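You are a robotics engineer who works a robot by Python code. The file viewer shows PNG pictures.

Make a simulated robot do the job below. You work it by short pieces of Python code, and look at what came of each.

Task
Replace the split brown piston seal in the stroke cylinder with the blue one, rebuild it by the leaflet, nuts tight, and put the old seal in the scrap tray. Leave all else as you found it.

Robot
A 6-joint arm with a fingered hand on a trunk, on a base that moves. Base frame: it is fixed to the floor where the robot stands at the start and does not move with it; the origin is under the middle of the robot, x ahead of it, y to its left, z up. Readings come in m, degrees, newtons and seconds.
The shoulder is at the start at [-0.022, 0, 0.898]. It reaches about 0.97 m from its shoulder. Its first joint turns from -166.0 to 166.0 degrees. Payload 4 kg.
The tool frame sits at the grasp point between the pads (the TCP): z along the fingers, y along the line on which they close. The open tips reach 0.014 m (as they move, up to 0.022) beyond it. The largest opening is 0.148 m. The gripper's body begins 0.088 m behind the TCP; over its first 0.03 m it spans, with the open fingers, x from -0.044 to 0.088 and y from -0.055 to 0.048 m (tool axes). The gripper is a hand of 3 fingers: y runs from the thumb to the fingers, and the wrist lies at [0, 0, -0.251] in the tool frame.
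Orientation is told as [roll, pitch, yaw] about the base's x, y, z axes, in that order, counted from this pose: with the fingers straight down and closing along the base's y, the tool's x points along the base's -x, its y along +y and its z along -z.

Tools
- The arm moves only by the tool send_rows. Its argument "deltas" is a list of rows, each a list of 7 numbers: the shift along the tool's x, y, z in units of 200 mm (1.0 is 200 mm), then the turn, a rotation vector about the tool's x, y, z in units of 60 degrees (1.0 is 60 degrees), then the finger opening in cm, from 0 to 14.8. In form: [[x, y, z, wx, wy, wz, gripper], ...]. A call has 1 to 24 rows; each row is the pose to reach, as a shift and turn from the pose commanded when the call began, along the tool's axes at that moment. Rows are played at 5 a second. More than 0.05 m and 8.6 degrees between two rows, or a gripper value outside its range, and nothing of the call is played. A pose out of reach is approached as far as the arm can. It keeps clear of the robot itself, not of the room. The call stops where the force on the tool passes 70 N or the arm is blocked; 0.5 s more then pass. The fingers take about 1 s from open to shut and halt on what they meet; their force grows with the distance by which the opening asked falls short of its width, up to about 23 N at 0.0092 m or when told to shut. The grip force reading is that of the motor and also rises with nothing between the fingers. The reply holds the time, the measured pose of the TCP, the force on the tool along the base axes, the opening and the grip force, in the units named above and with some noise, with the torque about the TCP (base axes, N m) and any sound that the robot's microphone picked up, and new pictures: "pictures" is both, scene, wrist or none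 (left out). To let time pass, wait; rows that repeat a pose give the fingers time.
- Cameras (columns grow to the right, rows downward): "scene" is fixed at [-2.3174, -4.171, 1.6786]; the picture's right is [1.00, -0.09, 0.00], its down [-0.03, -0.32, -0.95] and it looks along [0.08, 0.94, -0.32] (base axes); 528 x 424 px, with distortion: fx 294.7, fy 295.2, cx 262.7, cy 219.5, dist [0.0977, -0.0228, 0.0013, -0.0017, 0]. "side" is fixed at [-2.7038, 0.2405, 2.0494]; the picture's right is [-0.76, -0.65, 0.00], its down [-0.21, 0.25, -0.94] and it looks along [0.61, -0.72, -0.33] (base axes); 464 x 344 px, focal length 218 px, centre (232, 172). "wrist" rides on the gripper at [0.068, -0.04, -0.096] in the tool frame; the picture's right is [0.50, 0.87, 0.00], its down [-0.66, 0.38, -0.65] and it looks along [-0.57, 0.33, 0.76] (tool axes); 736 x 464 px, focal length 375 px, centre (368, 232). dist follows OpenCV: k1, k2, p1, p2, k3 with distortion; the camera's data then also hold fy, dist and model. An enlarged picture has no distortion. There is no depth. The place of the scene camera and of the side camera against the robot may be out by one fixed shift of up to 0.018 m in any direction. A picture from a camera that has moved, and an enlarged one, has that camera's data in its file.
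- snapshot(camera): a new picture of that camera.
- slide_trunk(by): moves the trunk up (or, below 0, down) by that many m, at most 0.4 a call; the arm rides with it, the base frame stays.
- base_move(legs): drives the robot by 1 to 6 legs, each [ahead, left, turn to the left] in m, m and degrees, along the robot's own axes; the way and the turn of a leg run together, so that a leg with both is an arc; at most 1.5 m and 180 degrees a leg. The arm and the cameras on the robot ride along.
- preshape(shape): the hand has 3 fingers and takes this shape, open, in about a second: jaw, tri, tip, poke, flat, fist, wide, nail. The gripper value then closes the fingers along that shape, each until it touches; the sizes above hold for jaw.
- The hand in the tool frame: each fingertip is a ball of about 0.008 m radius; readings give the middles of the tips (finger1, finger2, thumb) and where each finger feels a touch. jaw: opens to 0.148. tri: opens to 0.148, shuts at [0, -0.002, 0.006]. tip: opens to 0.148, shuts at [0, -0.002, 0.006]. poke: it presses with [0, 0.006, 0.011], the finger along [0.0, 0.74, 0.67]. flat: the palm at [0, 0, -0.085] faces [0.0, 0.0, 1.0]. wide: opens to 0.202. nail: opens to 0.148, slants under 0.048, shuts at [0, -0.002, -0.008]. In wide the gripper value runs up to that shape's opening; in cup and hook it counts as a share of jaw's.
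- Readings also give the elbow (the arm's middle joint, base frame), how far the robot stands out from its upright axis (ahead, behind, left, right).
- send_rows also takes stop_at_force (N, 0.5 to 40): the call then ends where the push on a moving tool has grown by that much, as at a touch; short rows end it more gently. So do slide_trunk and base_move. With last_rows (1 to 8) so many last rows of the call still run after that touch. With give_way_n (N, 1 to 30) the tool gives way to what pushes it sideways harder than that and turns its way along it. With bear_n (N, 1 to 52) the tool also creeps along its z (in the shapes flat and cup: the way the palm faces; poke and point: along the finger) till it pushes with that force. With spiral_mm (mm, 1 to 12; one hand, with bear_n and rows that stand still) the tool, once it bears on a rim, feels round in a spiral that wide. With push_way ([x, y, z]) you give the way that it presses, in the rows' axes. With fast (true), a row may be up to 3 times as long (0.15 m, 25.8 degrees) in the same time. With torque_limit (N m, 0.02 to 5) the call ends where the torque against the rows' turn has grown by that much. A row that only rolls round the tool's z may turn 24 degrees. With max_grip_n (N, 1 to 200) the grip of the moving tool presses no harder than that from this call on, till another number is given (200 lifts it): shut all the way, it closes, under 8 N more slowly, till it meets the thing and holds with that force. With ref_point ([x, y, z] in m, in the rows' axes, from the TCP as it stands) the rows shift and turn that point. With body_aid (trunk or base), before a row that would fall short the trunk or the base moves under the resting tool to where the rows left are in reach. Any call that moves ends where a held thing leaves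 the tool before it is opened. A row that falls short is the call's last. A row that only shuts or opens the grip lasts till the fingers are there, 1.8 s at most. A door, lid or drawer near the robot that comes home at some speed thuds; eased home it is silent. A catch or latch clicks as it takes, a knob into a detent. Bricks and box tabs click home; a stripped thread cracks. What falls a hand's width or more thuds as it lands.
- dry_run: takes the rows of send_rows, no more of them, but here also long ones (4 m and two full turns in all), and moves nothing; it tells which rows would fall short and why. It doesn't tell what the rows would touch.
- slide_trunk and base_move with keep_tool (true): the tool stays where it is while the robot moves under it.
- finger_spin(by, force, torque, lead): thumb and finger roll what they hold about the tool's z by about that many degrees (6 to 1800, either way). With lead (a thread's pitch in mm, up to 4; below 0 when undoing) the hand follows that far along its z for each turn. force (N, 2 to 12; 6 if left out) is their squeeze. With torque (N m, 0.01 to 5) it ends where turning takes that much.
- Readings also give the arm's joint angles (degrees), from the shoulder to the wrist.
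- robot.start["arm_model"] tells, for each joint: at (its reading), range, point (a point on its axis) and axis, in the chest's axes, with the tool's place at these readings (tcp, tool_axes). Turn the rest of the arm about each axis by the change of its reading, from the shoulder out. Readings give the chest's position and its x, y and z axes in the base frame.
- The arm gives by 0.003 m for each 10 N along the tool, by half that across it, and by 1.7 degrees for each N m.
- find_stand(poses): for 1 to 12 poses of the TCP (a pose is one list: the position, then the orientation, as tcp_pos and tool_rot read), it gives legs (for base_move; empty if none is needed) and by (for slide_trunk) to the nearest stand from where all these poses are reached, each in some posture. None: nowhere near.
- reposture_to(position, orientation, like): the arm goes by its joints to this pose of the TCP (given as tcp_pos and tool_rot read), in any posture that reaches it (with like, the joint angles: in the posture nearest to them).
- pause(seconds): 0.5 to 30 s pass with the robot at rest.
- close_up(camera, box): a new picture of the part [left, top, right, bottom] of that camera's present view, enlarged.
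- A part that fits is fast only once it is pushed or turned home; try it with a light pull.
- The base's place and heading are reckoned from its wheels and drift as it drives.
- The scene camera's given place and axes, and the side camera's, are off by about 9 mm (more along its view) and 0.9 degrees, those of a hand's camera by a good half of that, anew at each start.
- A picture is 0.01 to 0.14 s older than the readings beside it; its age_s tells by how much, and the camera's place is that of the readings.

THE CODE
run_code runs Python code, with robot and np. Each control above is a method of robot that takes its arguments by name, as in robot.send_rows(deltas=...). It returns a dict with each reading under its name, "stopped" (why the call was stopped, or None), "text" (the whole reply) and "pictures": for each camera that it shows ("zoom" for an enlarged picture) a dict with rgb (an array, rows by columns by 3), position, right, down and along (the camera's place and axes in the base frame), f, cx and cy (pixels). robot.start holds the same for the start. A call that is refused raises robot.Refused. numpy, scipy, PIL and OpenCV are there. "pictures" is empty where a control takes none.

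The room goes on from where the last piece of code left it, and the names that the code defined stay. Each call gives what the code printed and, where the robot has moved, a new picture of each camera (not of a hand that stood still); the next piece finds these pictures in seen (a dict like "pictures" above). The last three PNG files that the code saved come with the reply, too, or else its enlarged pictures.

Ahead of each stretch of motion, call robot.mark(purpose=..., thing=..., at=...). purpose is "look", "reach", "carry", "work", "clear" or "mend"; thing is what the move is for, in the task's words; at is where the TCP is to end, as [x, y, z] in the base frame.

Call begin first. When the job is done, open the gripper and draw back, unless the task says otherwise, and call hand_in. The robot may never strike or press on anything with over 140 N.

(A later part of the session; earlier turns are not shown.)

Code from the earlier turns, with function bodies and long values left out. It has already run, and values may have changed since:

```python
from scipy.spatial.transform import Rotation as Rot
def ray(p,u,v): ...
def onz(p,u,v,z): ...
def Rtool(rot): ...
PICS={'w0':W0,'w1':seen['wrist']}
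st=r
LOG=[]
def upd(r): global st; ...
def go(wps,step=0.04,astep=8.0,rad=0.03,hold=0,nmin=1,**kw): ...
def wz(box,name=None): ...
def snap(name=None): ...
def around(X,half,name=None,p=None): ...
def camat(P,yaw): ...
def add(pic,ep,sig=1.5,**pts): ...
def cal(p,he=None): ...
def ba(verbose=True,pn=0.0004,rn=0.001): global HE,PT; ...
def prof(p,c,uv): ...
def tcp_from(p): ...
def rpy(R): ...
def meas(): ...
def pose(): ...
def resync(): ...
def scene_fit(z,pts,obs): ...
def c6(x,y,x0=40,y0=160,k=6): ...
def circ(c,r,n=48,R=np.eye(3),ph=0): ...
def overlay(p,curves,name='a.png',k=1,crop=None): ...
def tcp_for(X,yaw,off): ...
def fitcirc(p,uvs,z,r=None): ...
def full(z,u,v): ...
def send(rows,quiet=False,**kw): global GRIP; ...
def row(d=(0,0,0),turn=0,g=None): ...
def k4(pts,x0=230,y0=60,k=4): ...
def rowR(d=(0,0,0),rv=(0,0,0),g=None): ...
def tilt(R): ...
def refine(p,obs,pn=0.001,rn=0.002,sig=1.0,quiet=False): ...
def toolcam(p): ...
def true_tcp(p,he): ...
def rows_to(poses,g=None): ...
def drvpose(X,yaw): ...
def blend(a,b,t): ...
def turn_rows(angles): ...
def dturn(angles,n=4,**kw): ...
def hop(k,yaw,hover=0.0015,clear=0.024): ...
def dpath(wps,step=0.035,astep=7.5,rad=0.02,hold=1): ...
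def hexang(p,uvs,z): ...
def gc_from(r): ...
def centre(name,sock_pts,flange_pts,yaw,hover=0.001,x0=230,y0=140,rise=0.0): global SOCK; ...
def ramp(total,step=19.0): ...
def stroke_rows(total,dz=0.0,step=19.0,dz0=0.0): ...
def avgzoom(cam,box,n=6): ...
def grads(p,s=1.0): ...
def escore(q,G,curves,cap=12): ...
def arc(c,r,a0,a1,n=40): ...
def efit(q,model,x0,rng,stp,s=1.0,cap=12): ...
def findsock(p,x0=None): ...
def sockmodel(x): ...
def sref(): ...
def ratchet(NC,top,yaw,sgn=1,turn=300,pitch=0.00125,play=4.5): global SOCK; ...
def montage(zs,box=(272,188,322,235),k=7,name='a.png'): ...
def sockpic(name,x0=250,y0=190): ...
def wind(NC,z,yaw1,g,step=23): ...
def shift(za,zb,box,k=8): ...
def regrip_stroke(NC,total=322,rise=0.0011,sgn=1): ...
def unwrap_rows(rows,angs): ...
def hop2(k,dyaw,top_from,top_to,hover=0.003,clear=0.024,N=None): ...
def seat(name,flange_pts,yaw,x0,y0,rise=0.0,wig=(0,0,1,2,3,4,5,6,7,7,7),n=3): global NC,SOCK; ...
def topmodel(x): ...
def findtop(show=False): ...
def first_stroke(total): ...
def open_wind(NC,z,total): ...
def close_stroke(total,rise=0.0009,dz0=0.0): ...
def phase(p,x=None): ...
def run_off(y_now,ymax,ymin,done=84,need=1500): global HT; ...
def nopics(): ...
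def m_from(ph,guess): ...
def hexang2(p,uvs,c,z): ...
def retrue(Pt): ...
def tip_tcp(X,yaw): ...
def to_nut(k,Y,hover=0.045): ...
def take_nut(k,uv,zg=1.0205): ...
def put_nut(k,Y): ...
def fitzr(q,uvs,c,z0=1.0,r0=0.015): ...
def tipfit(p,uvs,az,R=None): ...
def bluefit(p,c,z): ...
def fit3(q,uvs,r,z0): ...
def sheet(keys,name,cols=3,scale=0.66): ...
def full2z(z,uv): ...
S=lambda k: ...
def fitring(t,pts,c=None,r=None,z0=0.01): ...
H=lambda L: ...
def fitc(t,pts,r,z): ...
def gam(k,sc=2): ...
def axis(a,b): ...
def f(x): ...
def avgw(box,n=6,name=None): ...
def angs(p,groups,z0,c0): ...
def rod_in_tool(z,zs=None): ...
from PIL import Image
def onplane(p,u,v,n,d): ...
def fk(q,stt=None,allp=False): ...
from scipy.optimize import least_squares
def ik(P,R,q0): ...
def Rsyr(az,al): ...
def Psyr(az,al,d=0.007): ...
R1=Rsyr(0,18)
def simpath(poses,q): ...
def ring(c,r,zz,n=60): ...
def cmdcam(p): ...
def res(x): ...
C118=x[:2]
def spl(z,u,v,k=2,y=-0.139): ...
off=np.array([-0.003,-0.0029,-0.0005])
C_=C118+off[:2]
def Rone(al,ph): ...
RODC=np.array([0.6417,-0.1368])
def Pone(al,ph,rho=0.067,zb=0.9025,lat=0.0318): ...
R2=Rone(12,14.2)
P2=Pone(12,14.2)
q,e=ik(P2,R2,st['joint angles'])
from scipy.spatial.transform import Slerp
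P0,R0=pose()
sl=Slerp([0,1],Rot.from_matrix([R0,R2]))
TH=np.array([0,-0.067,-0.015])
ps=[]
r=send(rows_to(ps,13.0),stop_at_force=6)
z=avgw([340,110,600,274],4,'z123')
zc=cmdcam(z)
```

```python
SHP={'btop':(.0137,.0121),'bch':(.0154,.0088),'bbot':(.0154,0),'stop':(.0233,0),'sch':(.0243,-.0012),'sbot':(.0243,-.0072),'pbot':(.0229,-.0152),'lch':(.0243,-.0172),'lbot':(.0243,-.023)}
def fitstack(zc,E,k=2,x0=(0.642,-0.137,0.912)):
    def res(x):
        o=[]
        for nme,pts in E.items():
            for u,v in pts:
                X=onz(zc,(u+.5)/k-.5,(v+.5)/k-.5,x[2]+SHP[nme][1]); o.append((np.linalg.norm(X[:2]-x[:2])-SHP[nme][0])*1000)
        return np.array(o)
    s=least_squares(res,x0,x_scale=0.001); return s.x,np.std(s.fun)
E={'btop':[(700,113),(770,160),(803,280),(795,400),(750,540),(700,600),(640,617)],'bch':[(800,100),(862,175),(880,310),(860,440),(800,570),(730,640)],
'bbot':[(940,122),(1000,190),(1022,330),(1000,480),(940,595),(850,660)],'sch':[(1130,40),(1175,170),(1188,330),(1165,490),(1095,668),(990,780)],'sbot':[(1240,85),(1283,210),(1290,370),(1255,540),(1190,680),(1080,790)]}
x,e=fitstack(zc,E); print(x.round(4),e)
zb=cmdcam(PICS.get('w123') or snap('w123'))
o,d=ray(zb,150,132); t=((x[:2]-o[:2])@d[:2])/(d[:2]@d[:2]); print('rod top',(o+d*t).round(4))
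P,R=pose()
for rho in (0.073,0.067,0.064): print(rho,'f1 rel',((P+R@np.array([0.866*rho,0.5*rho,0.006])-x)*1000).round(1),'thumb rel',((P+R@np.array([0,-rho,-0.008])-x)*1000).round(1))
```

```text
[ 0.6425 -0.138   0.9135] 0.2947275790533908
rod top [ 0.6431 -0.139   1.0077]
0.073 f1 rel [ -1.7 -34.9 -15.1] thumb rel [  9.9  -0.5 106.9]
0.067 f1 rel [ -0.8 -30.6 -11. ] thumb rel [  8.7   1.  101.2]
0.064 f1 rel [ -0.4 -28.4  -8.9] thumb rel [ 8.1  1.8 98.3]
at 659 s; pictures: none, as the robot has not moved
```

```python
robot.mark(purpose='work',thing='split brown seal',at=[0.646,-0.120,0.952])
r=send([row((0.0005,0,0),g=12.2),row((0.0008,0,0),g=11.5),row((0.0008,0,0),g=11.5),row((0.0008,0,0),g=11.5)])
print(r['fingertips'])
z=avgw([420,40,680,204],3,'z124'); Image.fromarray(z['rgb']).save('a.png')
```

```text
time_s=660.7 tcp_pos=[0.6418, -0.1229, 0.95] tool_rot=[-78.0, -14.1, 86.9] wrist_force=[0.0, -0.2, -0.3] wrist_torque=[0.03, 0.02, 0.01] width=0.1162 finger_force=0.0 joint angles=[-27.6, 35.8, 0.0, 135.4, -151.7, 79.5, 10.3]
   >> mean force: [0.11, -0.36, -0.06] | joints allow a turn about the tool's z of: [160.0, -180.0]
   cmd [ 0.6463 -0.1206  0.9494] [-77.63 -13.88  86.99] meas-cmd mm [-4.5 -2.3  0.6]
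[[0.057, 0.0337, 0.0063], [-0.0572, 0.0331, 0.0059], [0.0, -0.0653, 0.0053]]
at 661 s; pictures: scene, wrist, side, a.png
```

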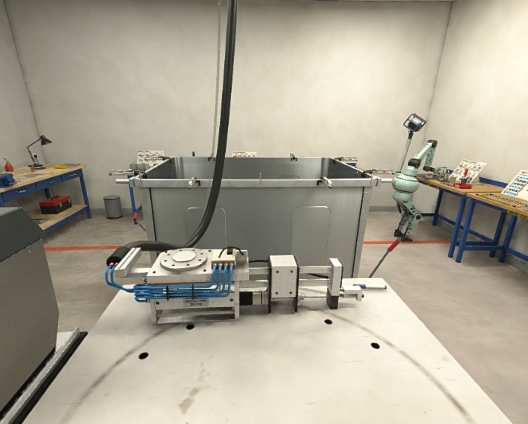

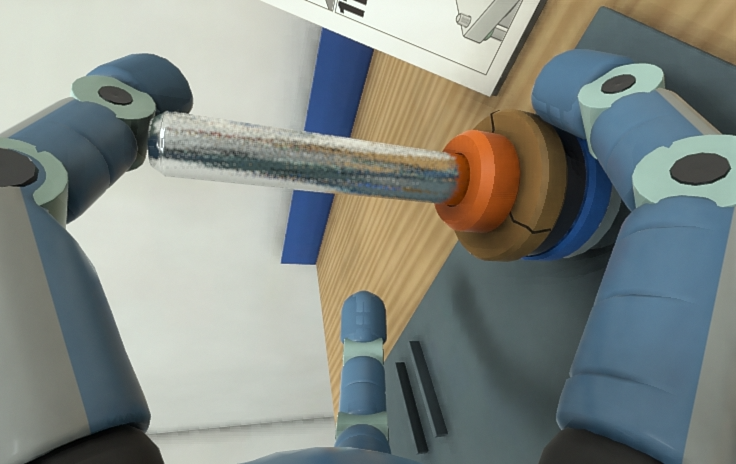

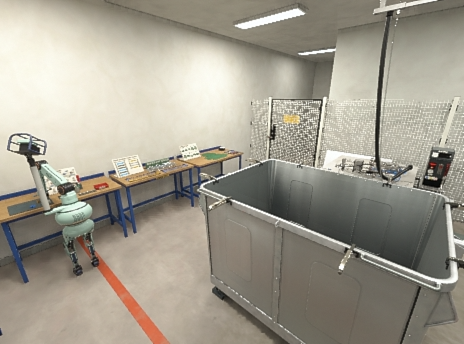

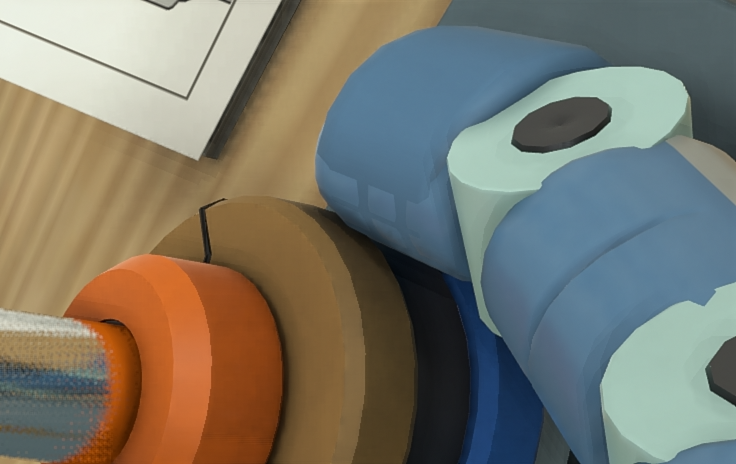

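```python
r=send([row((0,0.001,-0.003),g=11.5),row((0,0.003,-0.004),g=11.0),row((0,0.0045,-0.004),g=10.6)]+[row((0,0.0045,-0.004),g=10.6)]*3)
print(r['fingertips'])
z=avgw([420,40,680,204],3,'z125'); Image.fromarray(z['rgb']).save('a.png')
```

```text
time_s=662.4 tcp_pos=[0.6431, -0.1172, 0.9506] tool_rot=[-78.5, -13.6, 87.1] wrist_force=[1.0, 0.9, 18.0] wrist_torque=[-0.49, 0.12, 0.06] width=0.1001 finger_force=0.1 joint angles=[-28.3, 36.1, 0.0, 134.7, -150.9, 79.5, 9.4]
   >> mean force: [1.29, -3.22, 15.71] | touch: [[0.0523, 0.0279, 0.0036], -, [0.0014, -0.0575, -0.0149]] | joints allow a turn about the tool's z of: [160.0, -180.0]
   cmd [ 0.6463 -0.1161  0.9454] [-77.63 -13.88  86.99] meas-cmd mm [-3.2 -1.1  5.2]
[[0.0488, 0.0198, 0.0059], [-0.052, 0.0305, 0.0058], [0.0002, -0.0634, 0.0062]]
at 662 s; pictures: scene, wrist, side, a.png
```

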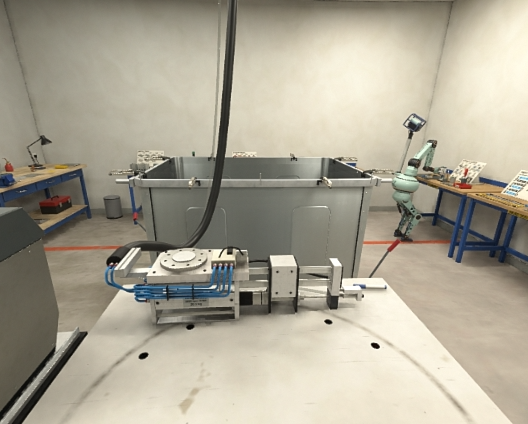

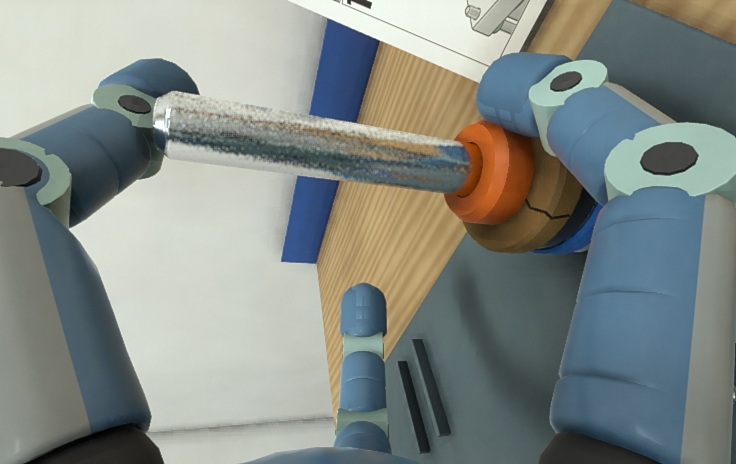

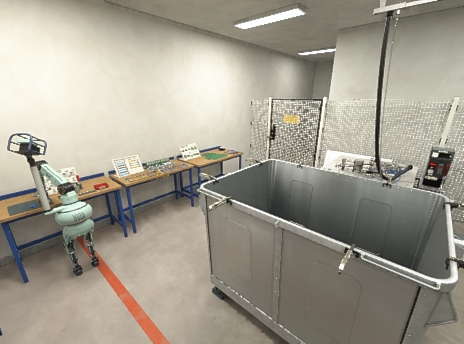

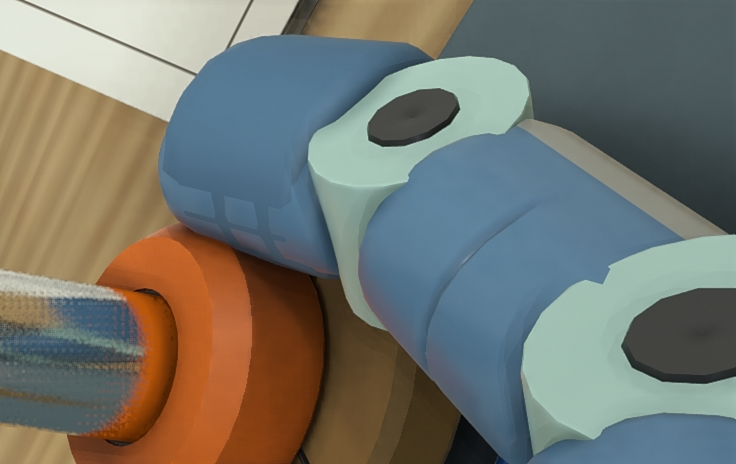

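```python
robot.mark(purpose='mend',thing='split brown seal',at=[0.645,-0.125,0.946])
PIV=np.array([0,-0.058,-0.015])
def rollrow(dphi,d=(0,0,0),g=None):
    P0,R0=pose(); R=R0@Rot.from_euler('z',dphi,degrees=True).as_matrix()
    return rows_to([(P0+R0@PIV+np.array(d)-R@PIV,R)],g)[0]
r=send([rollrow(-2,(0,-0.001,-0.001),10.9),rollrow(-4.5,(0,-0.002,-0.003),11.3),rollrow(-5,(0,-0.0025,-0.004),11.5)]+[rollrow(-5,(0,-0.0025,-0.004),11.5)]*2)
print(r['fingertips'])
z=avgw([420,70,680,234],3,'z126'); Image.fromarray(z['rgb']).resize((1472,928),Image.BICUBIC).save('a.png'); w=snap('w126')
```

```text
time_s=663.9 tcp_pos=[0.6419, -0.1238, 0.9441] tool_rot=[-78.4, -8.9, 87.9] wrist_force=[-0.5, 2.6, 9.4] wrist_torque=[-0.24, -0.02, -0.03] width=0.1171 finger_force=0.1 joint angles=[-27.3, 36.8, 0.0, 135.1, -151.8, 80.2, 5.4]
   >> mean force: [-0.65, 1.78, 7.79] | touch: [-, -, [0.0013, -0.0646, -0.0152]] | joints allow a turn about the tool's z of: [160.0, -170.0]
   cmd [ 0.6461 -0.1235  0.9404] [-77.85  -9.    88.07] meas-cmd mm [-4.2 -0.3  3.7]
[[0.0575, 0.0332, 0.0064], [-0.0568, 0.0331, 0.006], [0.0, -0.067, 0.0054]]
at 664 s; pictures: scene, wrist, side, a.png
```

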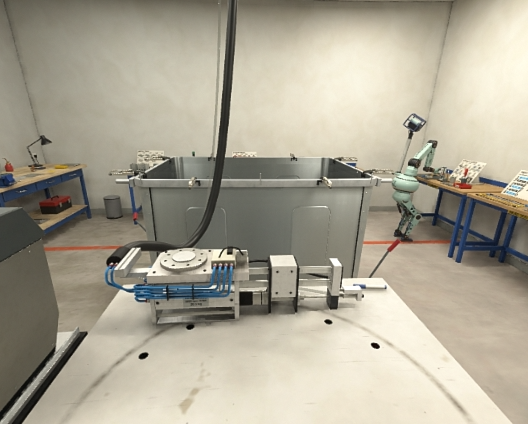

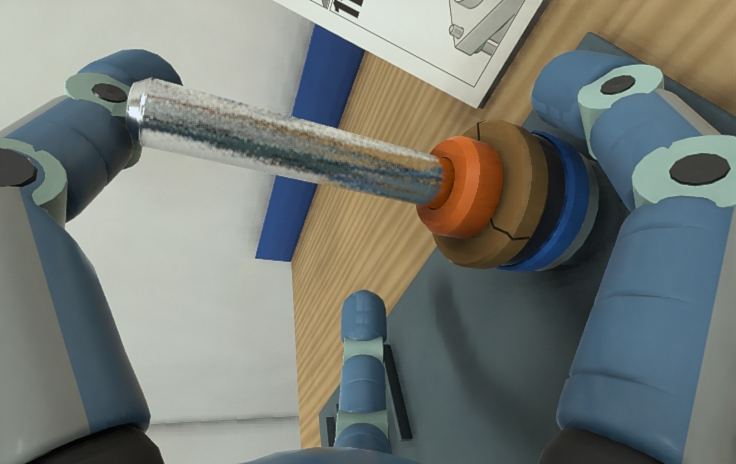

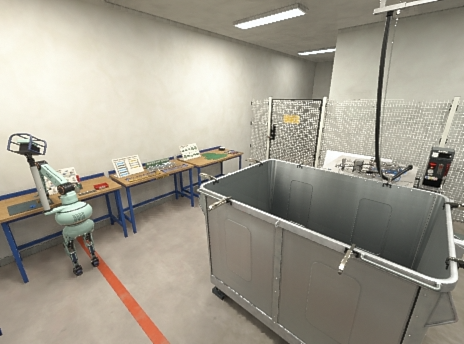

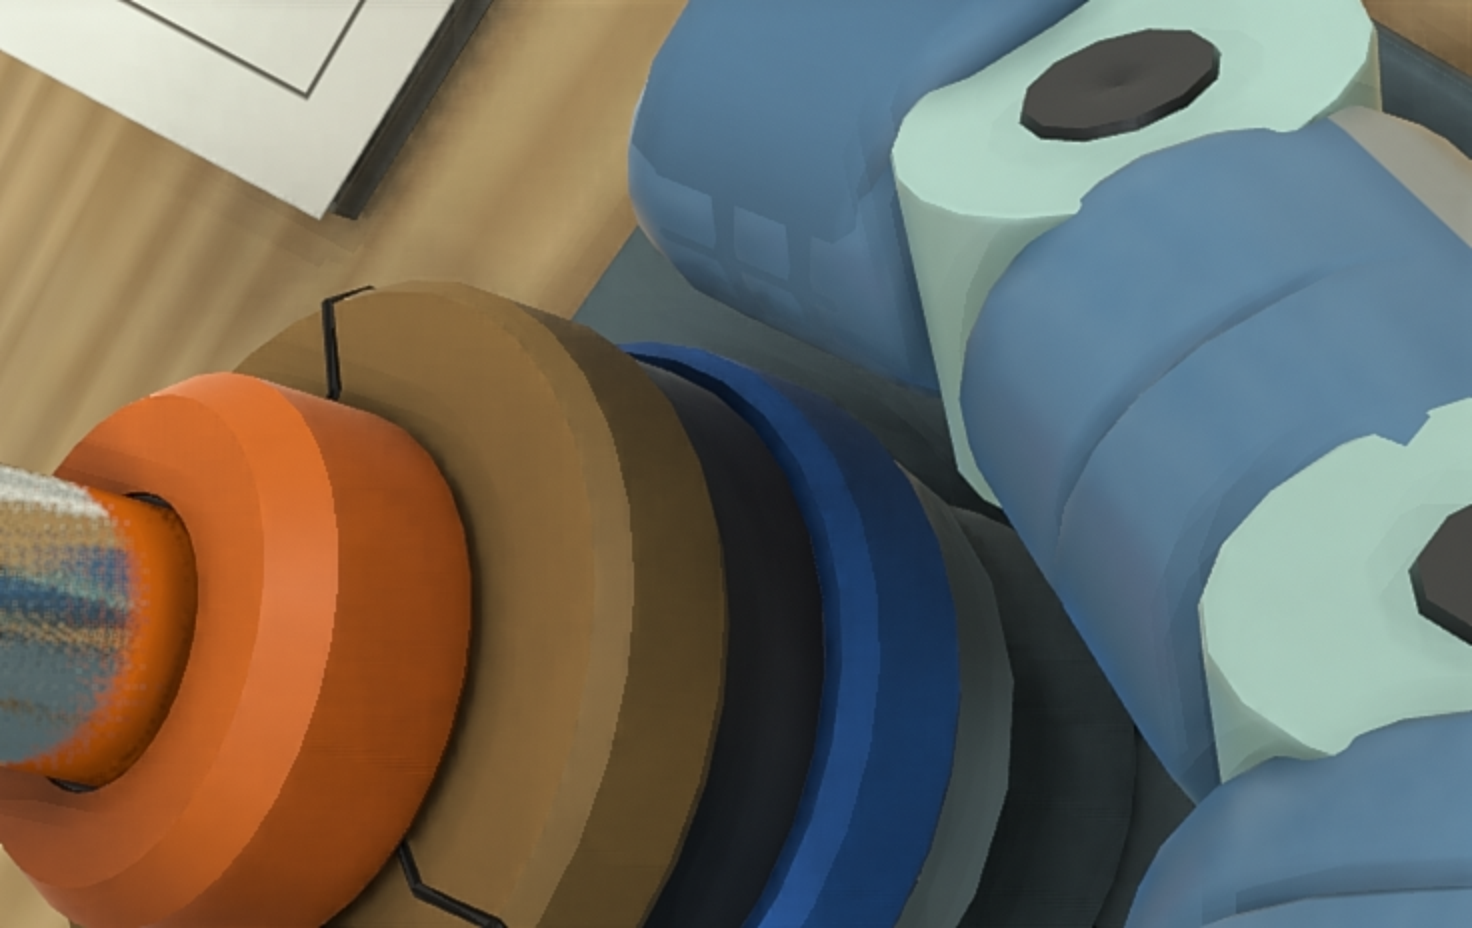

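```python
z2=avgw([100,50,260,151],3,'z126b'); Image.fromarray(z2['rgb']).save('a.png')
def meascam(p):
    t=toolcam(p); P,R=meas(); q=dict(t); q['position']=P+R@t['position']
    for k in ('right','down','along'): q[k]=R@t[k]
    return q
zc=meascam(PICS['z126'])
E={'btop':[(170,395),(235,440),(262,560),(255,680),(205,790),(140,860),(70,885)],'bch':[(260,385),(320,450),(338,580),(320,700),(265,820),(200,890)],
'bbot':[(395,420),(450,490),(470,610),(450,750),(400,845),(340,920)],'sch':[(560,345),(618,460),(633,590),(620,720),(580,850)],'sbot':[(660,390),(712,520),(727,660),(700,810),(655,905)],'lch':[(780,390),(850,490),(878,630),(865,760),(815,890)],'lbot':[(900,460),(950,580),(958,700),(930,830)]}
x,e=fitstack(zc,E); print(x.round(4),e); XS=x
P,R=meas(); ft=np.array(st['fingertips'])
print('f1 rel',((P+R@ft[0]-x)*1000).round(1),'thumb tip rel',((P+R@ft[2]-x)*1000).round(1),'touch rel',((P+R@np.array([0.0013,-0.0646,-0.0152])-x)*1000).round(1))
zb=meascam(z2)
overlay(zb,[ring(x[:2],0.006,x[2]+0.0945),ring(x[:2],0.008,x[2]+0.091),ring(x[:2],0.008,x[2]+0.07)],'b.png')
```

```text
[ 0.6404 -0.1386  0.9123] 0.3265453735743869
f1 rel [ -0.8 -36.7 -10.5] thumb tip rel [19.9  4.2 95.5] touch rel [-0.8  3.4 97.1]
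at 664 s; pictures: a.png, b.png
```

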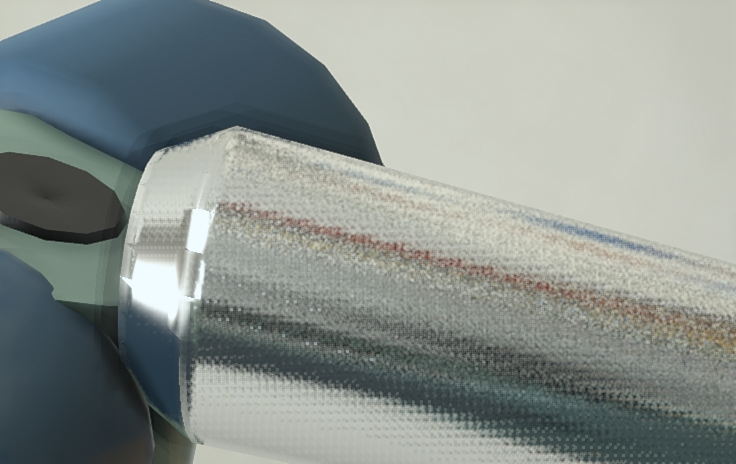

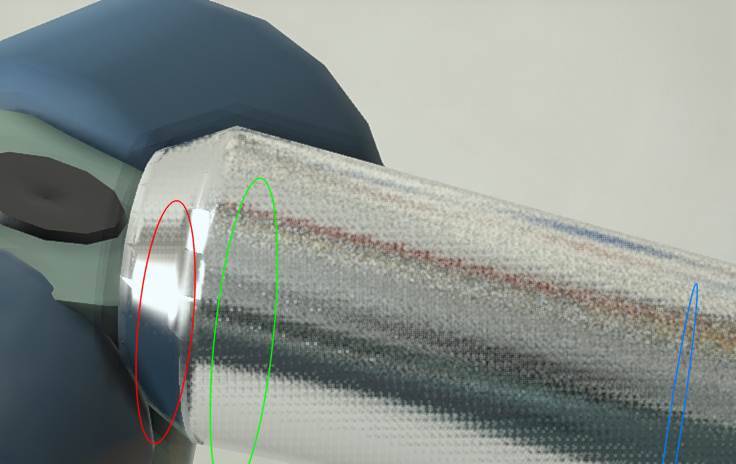

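```python
rows=[rollrow(0,(0,0,0.006),11.9),rollrow(1.0,(0,-0.003,0.012),12.0),rollrow(3,(0,-0.008,0.012),12.0),rollrow(3.5,(0,-0.009,0.009),11.6),rollrow(3.5,(0,-0.009,0.004),11.5),rollrow(3.5,(0,-0.009,0.001),11.5)]
r=send(rows+[rows[-1]]*2)
def report():
    P,R=meas(); ft=np.array(st['fingertips'])
    print('f1 rel',((P+R@ft[0]-XS)*1000).round(1),'thumb tip rel',((P+R@ft[2]-XS)*1000).round(1),'tips',ft.tolist())
    for t in (st.get('touch') or []):
        if t is not None and not isinstance(t,str): print('   touch rel',((P+R@np.array(t)-XS)*1000).round(1))
print(st.get('touch')); report()
z=avgw([420,70,680,234],3,'z127'); Image.fromarray(z['rgb']).save('a.png'); w=snap('w127')
z2=avgw([100,50,260,151],3,'z127b'); overlay(meascam(z2),[ring(XS[:2],0.006,XS[2]+0.0955),ring(XS[:2],0.008,XS[2]+0.092)],'b.png')
```

```text
time_s=666.0 tcp_pos=[0.6428, -0.1308, 0.9429] tool_rot=[-78.2, -12.4, 87.3] wrist_force=[-1.3, 0.2, 6.7] wrist_torque=[-0.1, -0.07, -0.01] width=0.1172 finger_force=0.1 joint angles=[-26.3, 36.6, 0.0, 135.6, -153.0, 80.4, 9.3]
   >> mean force: [-0.82, 0.5, 5.21] | touch: [-, -, [-0.0017, -0.0632, -0.0158]] | joints allow a turn about the tool's z of: [160.0, -180.0]
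   cmd [ 0.6463 -0.129   0.9421] [-77.71 -12.42  87.32] meas-cmd mm [-3.5 -1.8  0.8]
[None, None, [-0.0017, -0.0632, -0.0158]]
f1 rel [ -0.9 -39.3 -14.4] thumb tip rel [21.8 -7.3 94.5] tips [[0.0558, 0.0333, 0.0058], [-0.0568, 0.0331, 0.006], [0.0001, -0.0682, 0.0062]]
   touch rel [-0.7 -4.3 94.5]
at 666 s; pictures: scene, wrist, side, a.png, b.png
```

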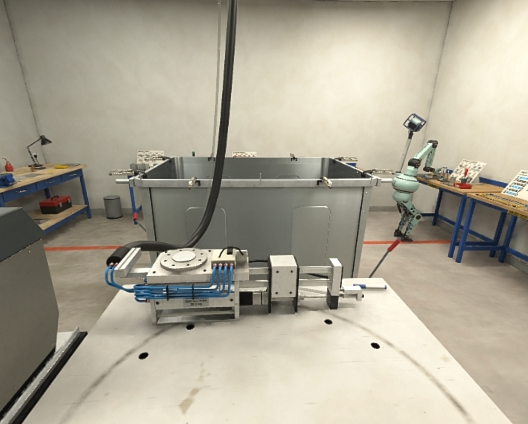

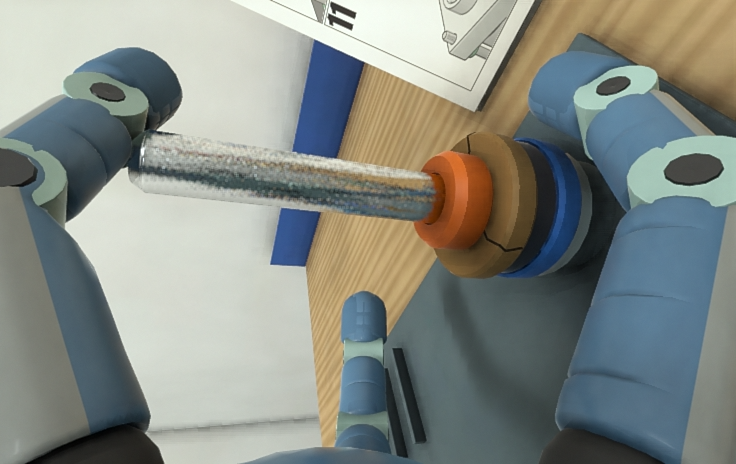

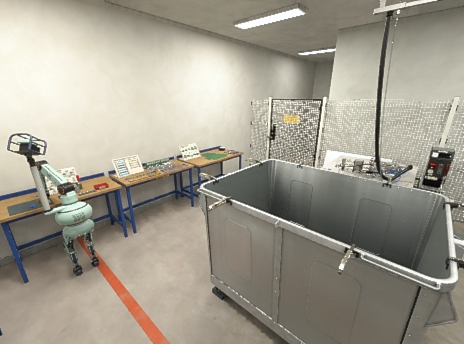

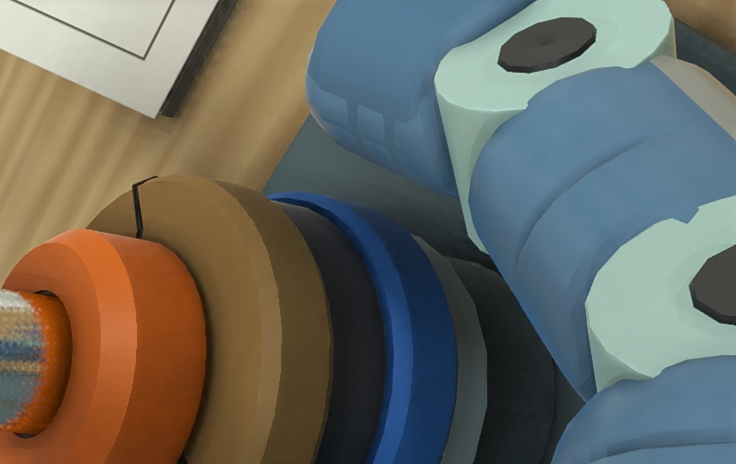

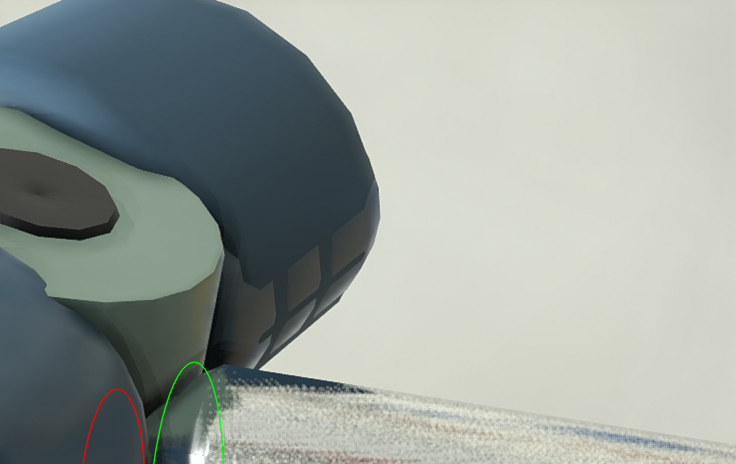

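```python
rows=[rollrow(0,(0,0.0005,-0.0015),11.1),rollrow(0.5,(0,0.001,-0.0035),10.75)]
r=send(rows+[rows[-1]]*3); report()
z=avgw([420,70,680,234],3,'z128'); Image.fromarray(z['rgb']).save('a.png'); w=snap('w128')
```

```text
time_s=667.4 tcp_pos=[0.642, -0.1284, 0.9392] tool_rot=[-78.3, -13.1, 87.2] wrist_force=[-0.1, -0.4, -1.3] wrist_torque=[0.01, 0.01, -0.01] width=0.1079 finger_force=0.0 joint angles=[-26.4, 37.7, 0.0, 135.4, -153.2, 81.2, 10.2]
   >> mean force: [0.42, -0.98, 2.27] | touch: [-, -, [-0.0078, -0.0639, -0.0179]] | joints allow a turn about the tool's z of: [160.0, -180.0]
   cmd [ 0.6463 -0.1276  0.9387] [-77.68 -12.91  87.21] meas-cmd mm [-4.3 -0.8  0.5]
f1 rel [ -0.6 -35.2 -15.8] thumb tip rel [19.4 -4.1 85.4] tips [[0.054, 0.0306, 0.0063], [-0.053, 0.0303, 0.0059], [-0.0002, -0.0625, 0.0059]]
   touch rel [-3.3  3.1 93.1]
at 667 s; pictures: scene, wrist, side, a.png
```

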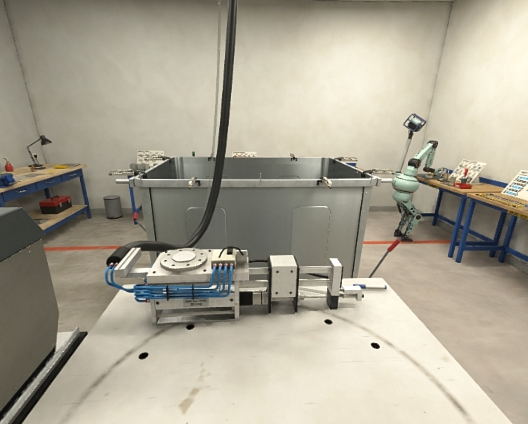

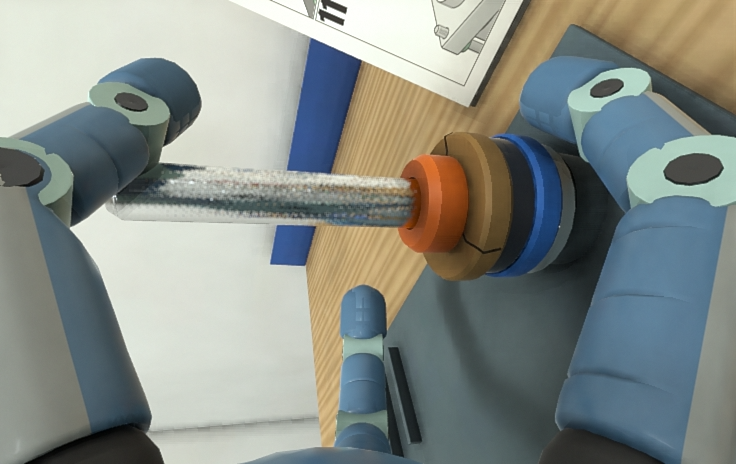

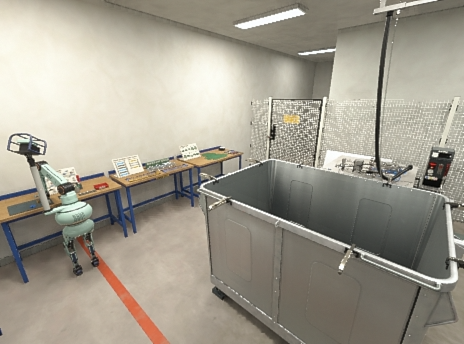

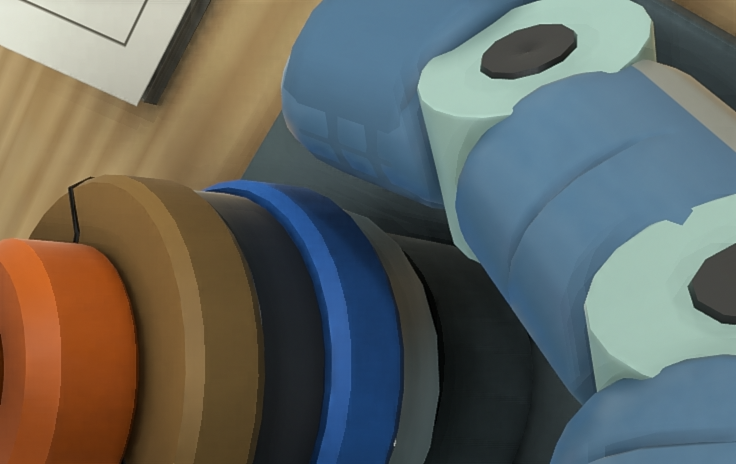

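```python
robot.mark(purpose='mend',thing='piston rod',at=[0.62,-0.139,1.03])
P0,R0=pose()
ps=[(P0+[0,-0.002,0.004],R0),(P0+[0,-0.003,0.012],R0),(P0+[0,-0.003,0.03],R0)]
sl=Slerp([0,1],Rot.from_matrix([R0,R1]))
for s,zz in ((0.3,1.005),(0.65,1.04),(1.0,1.07)): ps.append((np.array([0.642,-0.133,zz]),sl(s).as_matrix()))
n=18
for s in np.linspace(0,1,n+1)[1:]:
    ps.append((np.array([0.64,-0.135,1.085])*(1-s)+np.array([0.638,-0.139,1.075])*s,Rtool([-72+58*s,0,90-135*s])))
rows=rows_to(ps,12.0); rows[0][6]=11.4
print(max(np.degrees(Rot.from_matrix(a[1].T@b[1]).magnitude()) for a,b in zip(ps,ps[1:])))
d=robot.dry_run(deltas=rows); print(d['text'][:300])
if 'would fall short' not in d['text']: r=send(rows)
```

```text
8.161978045385796
every row is in reach
fingertips at the last pose, as now bent (base frame): [[0.616, -0.082, 1.061], [0.69, -0.159, 1.062], [0.589, -0.185, 1.084]]
time_s=672.6 tcp_pos=[0.6334, -0.141, 1.0738] tool_rot=[-13.7, 0.1, -45.0] wrist_force=[-0.2, 0.0, 0.2] wrist_torque=[0.0, 0.01, -0.01] width=0.1197 finger_force=0.0 joint angles=[-18.8, 28.2, 0.0, 69.5, -8.7, 86.4, -24.3]
   >> joints allow a turn about the tool's z of: [190.0, -140.0]
   cmd [ 0.638 -0.139  1.075] [-14.   0. -45.] meas-cmd mm [-4.6 -2.  -1.2]
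at 673 s; pictures: scene, wrist, side
```

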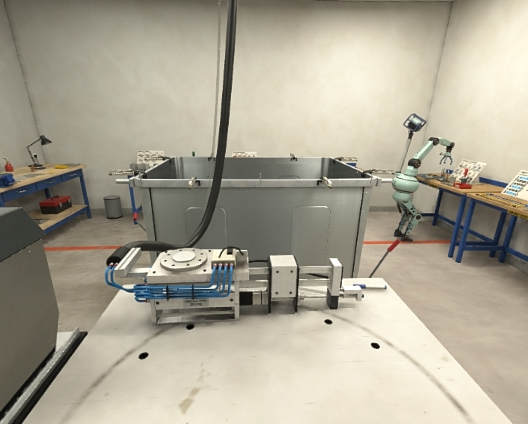

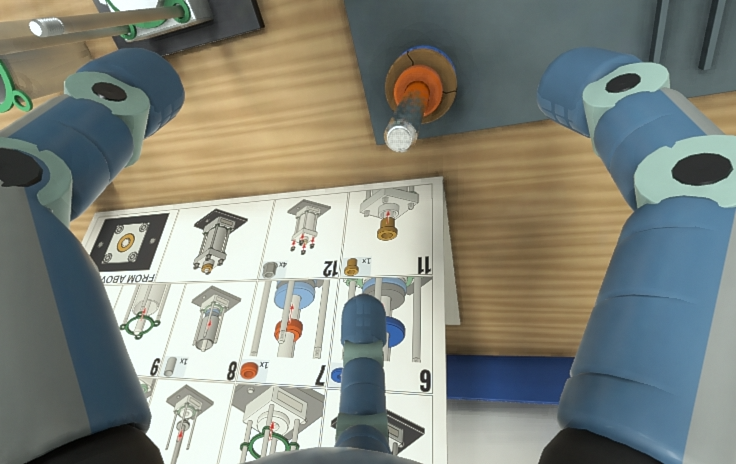

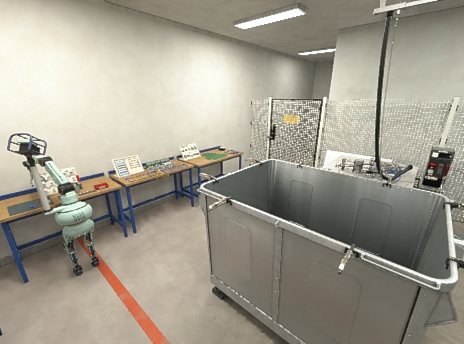

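```python
z=avgw([200,255,440,406],4,'lf1'); Image.fromarray(z['rgb'][::-1,::-1]).resize((1472,928),Image.BICUBIC).save('a.png')
z=avgw([140,370,340,464],4,'lf2'); Image.fromarray(z['rgb'][::-1,::-1]).resize((1472,int(z['rgb'].shape[0]*2)),Image.BICUBIC).save('b.png')
z=avgzoom('scene',[462,163,466,166],6); Image.fromarray(z['rgb']).resize((1056,848),Image.BICUBIC).save('c.png')
```

```text
at 673 s; pictures: a.png, b.png, c.png
```

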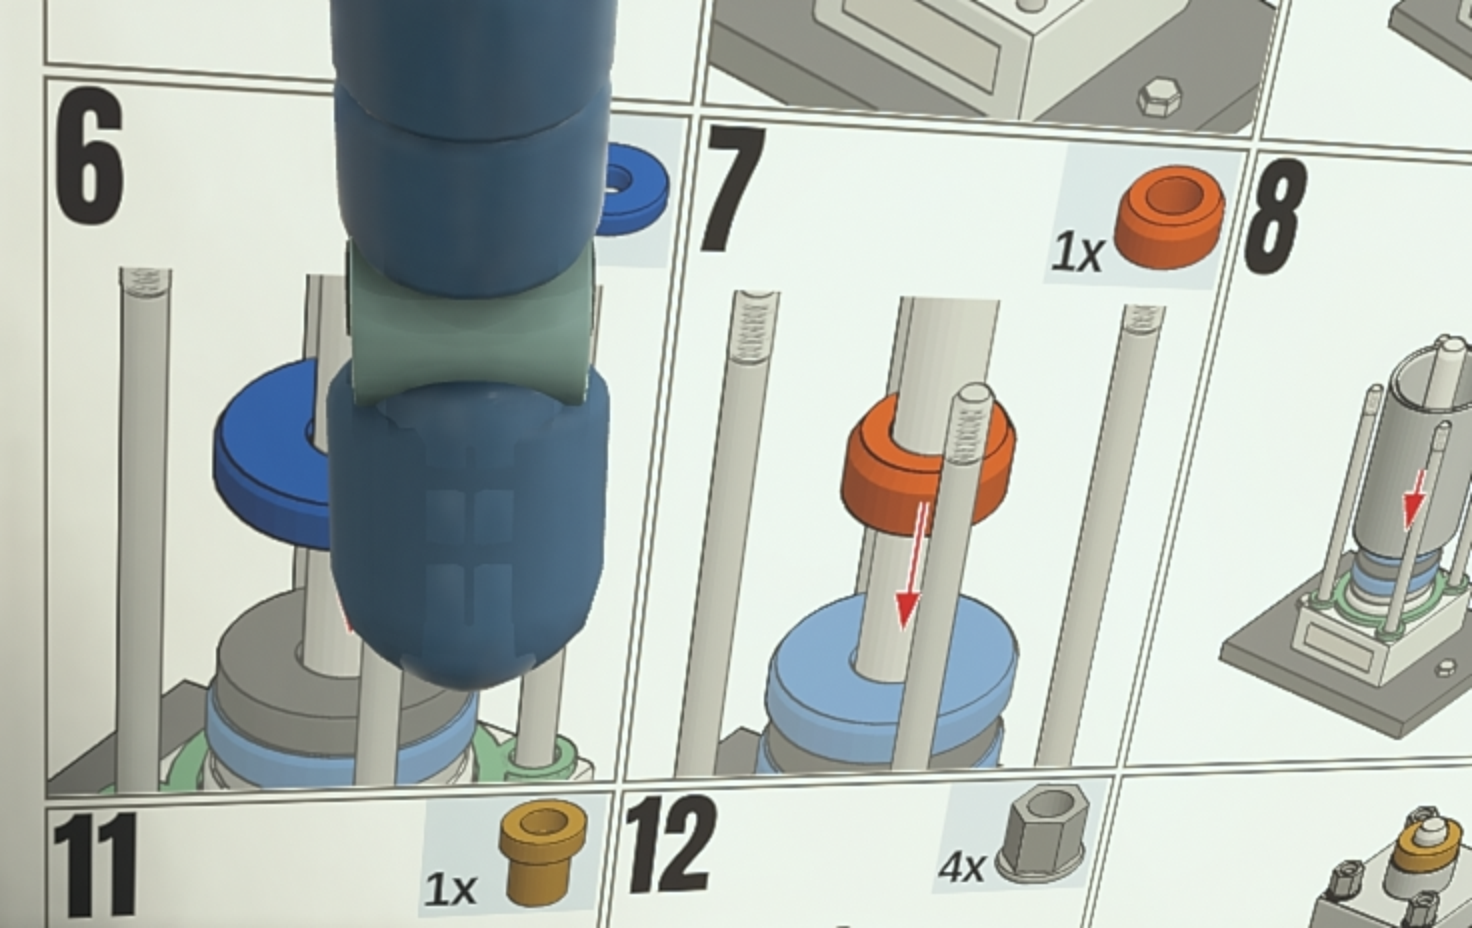

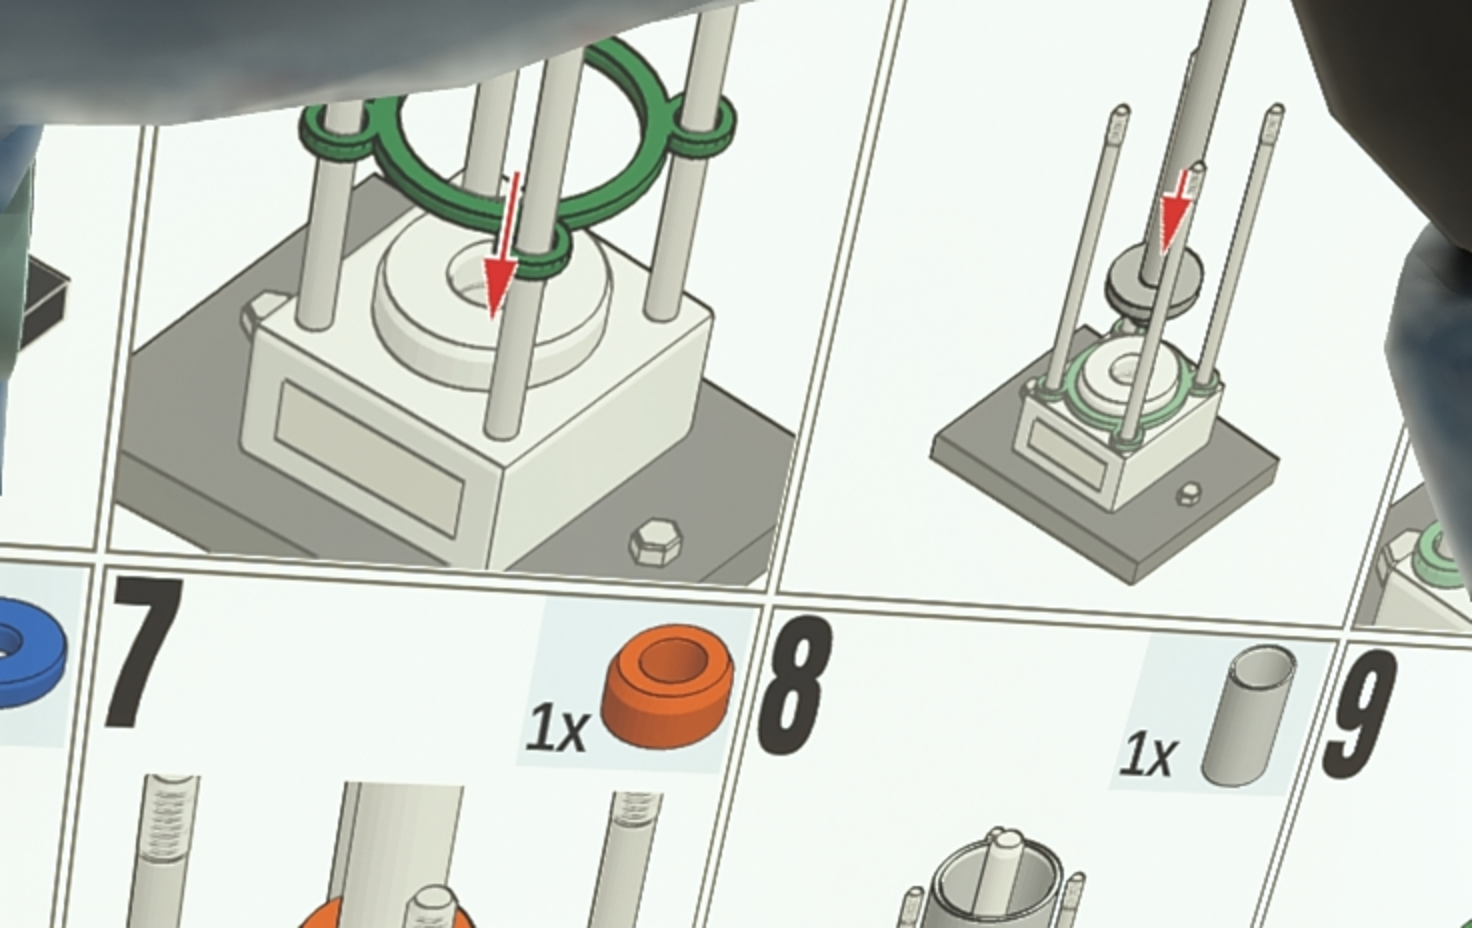

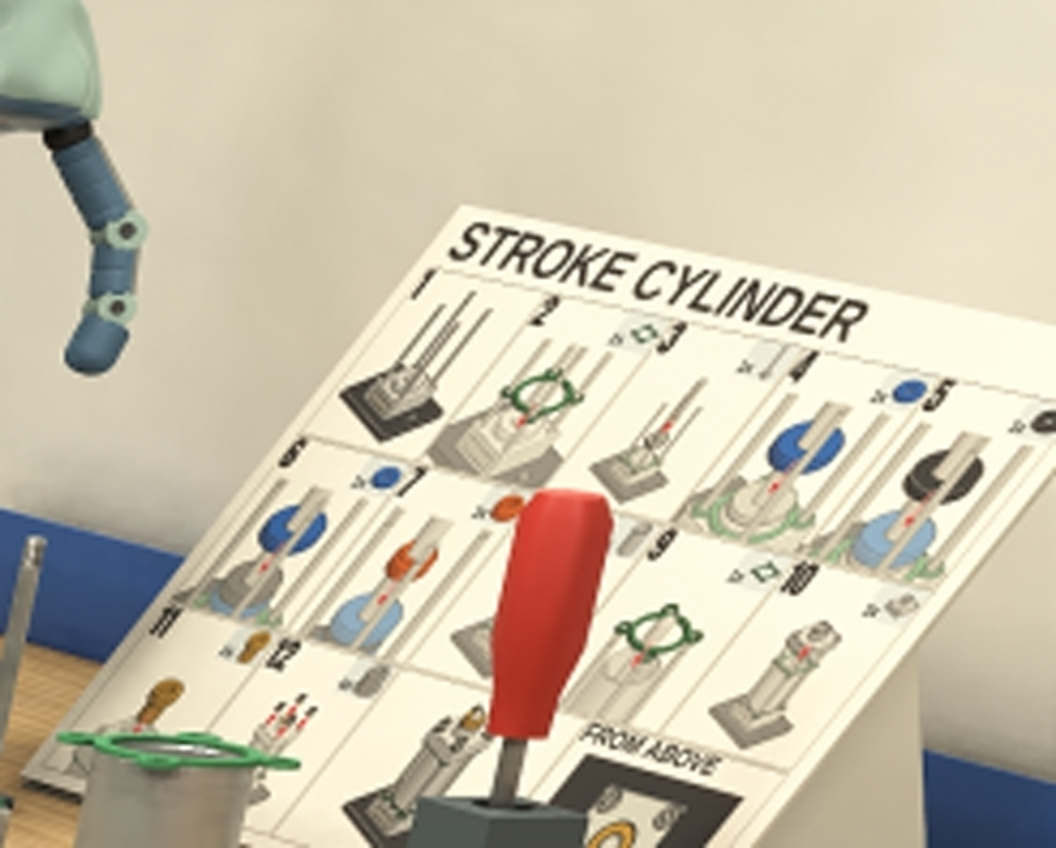

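```python
r=upd(robot.preshape(shape='tip')); GRIP=14.8
EAZ=178.5
def Rpt(th):
    e=np.array([np.cos(np.radians(EAZ)),np.sin(np.radians(EAZ)),0]); u=np.array([0,0,1.]); t=np.radians(th)
    zt=-e*np.sin(t)-u*np.cos(t); yt=-(e*np.cos(t)-u*np.sin(t))
    return np.stack([np.cross(yt,zt),yt,zt],1)
EV=np.array([np.cos(np.radians(EAZ)),np.sin(np.radians(EAZ)),0])
PALM=np.array([0,0,-0.0852])
R3=Rpt(20.5); CT=np.array([0.6408,-0.137,1.006])+0.006*EV; P3=CT-R3@PALM; print(P3,rpy(R3))
robot.mark(purpose='reach',thing='split brown seal',at=[float(x) for x in P3])
P0,R0=pose(); sl=Slerp([0,1],Rot.from_matrix([R0,R3])); ps=[]
for s in np.linspace(0,1,9)[1:]: ps.append((P0+(P3+[0,0,0.105]-P0)*s,sl(s).as_matrix()))
for dz in (0.075,0.045,0.022,0.012): ps.append((P3+[0,0,dz],R3))
rows=rows_to(ps,12.0); print(max(np.degrees(Rot.from_matrix(a[1].T@b[1]).magnitude()) for a,b in zip(ps,ps[1:])))
r=send(rows)
r=send([row((0,0,-0.003*i)) for i in range(1,8)],stop_at_force=5)
z=avgw([180,30,440,194],3,'z129'); Image.fromarray(z['rgb']).resize((1472,928),Image.BICUBIC).save('a.png'); w=snap('w129')
z=avgzoom('scene',[443,168,447,171],4); PICS['s129']=z; Image.fromarray(z['rgb']).resize((1056,848),Image.BICUBIC).save('b.png')
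```

```text
[ 0.6646 -0.1376  0.9262] [ 20.5   0.  -91.5]
7.165516023989541
time_s=676.4 tcp_pos=[0.6608, -0.1387, 0.9385] tool_rot=[20.8, 0.2, -91.6] wrist_force=[0.0, 0.0, -0.6] wrist_torque=[0.01, -0.01, -0.04] width=0.1191 finger_force=0.2 joint angles=[-17.5, 22.2, 0.0, 107.0, -22.5, 24.0, 37.8]
   >> joints allow a turn about the tool's z of: [130.0, -210.0]
   cmd [ 0.6646 -0.1376  0.9382] [ 20.5   0.  -91.5] meas-cmd mm [-3.8 -1.1  0.3]
time_s=678.4 tcp_pos=[0.6595, -0.1402, 0.9236] tool_rot=[20.8, 0.2, -91.5] wrist_force=[-1.2, 0.8, 2.9] wrist_torque=[-0.01, -0.03, -0.03] width=0.1191 finger_force=0.1 joint angles=[-17.4, 23.9, 0.0, 107.2, -24.1, 22.3, 39.4]
   >> joints allow a turn about the tool's z of: [130.0, -210.0] | stopped in row 7: the force on the tool changed by as much as was asked; the commanded pose now lies on the row's line, as far along as the tool got
   STOPPED stopped in row 7: the force on the tool changed by as much as was asked; the commanded pose now lies on the row's line, as far along as the tool got
   cmd [ 0.6646 -0.1376  0.9236] [ 20.5   0.  -91.5] meas-cmd mm [-5.1 -2.6 -0. ]
at 678 s; pictures: scene, wrist, side, a.png, b.png
```

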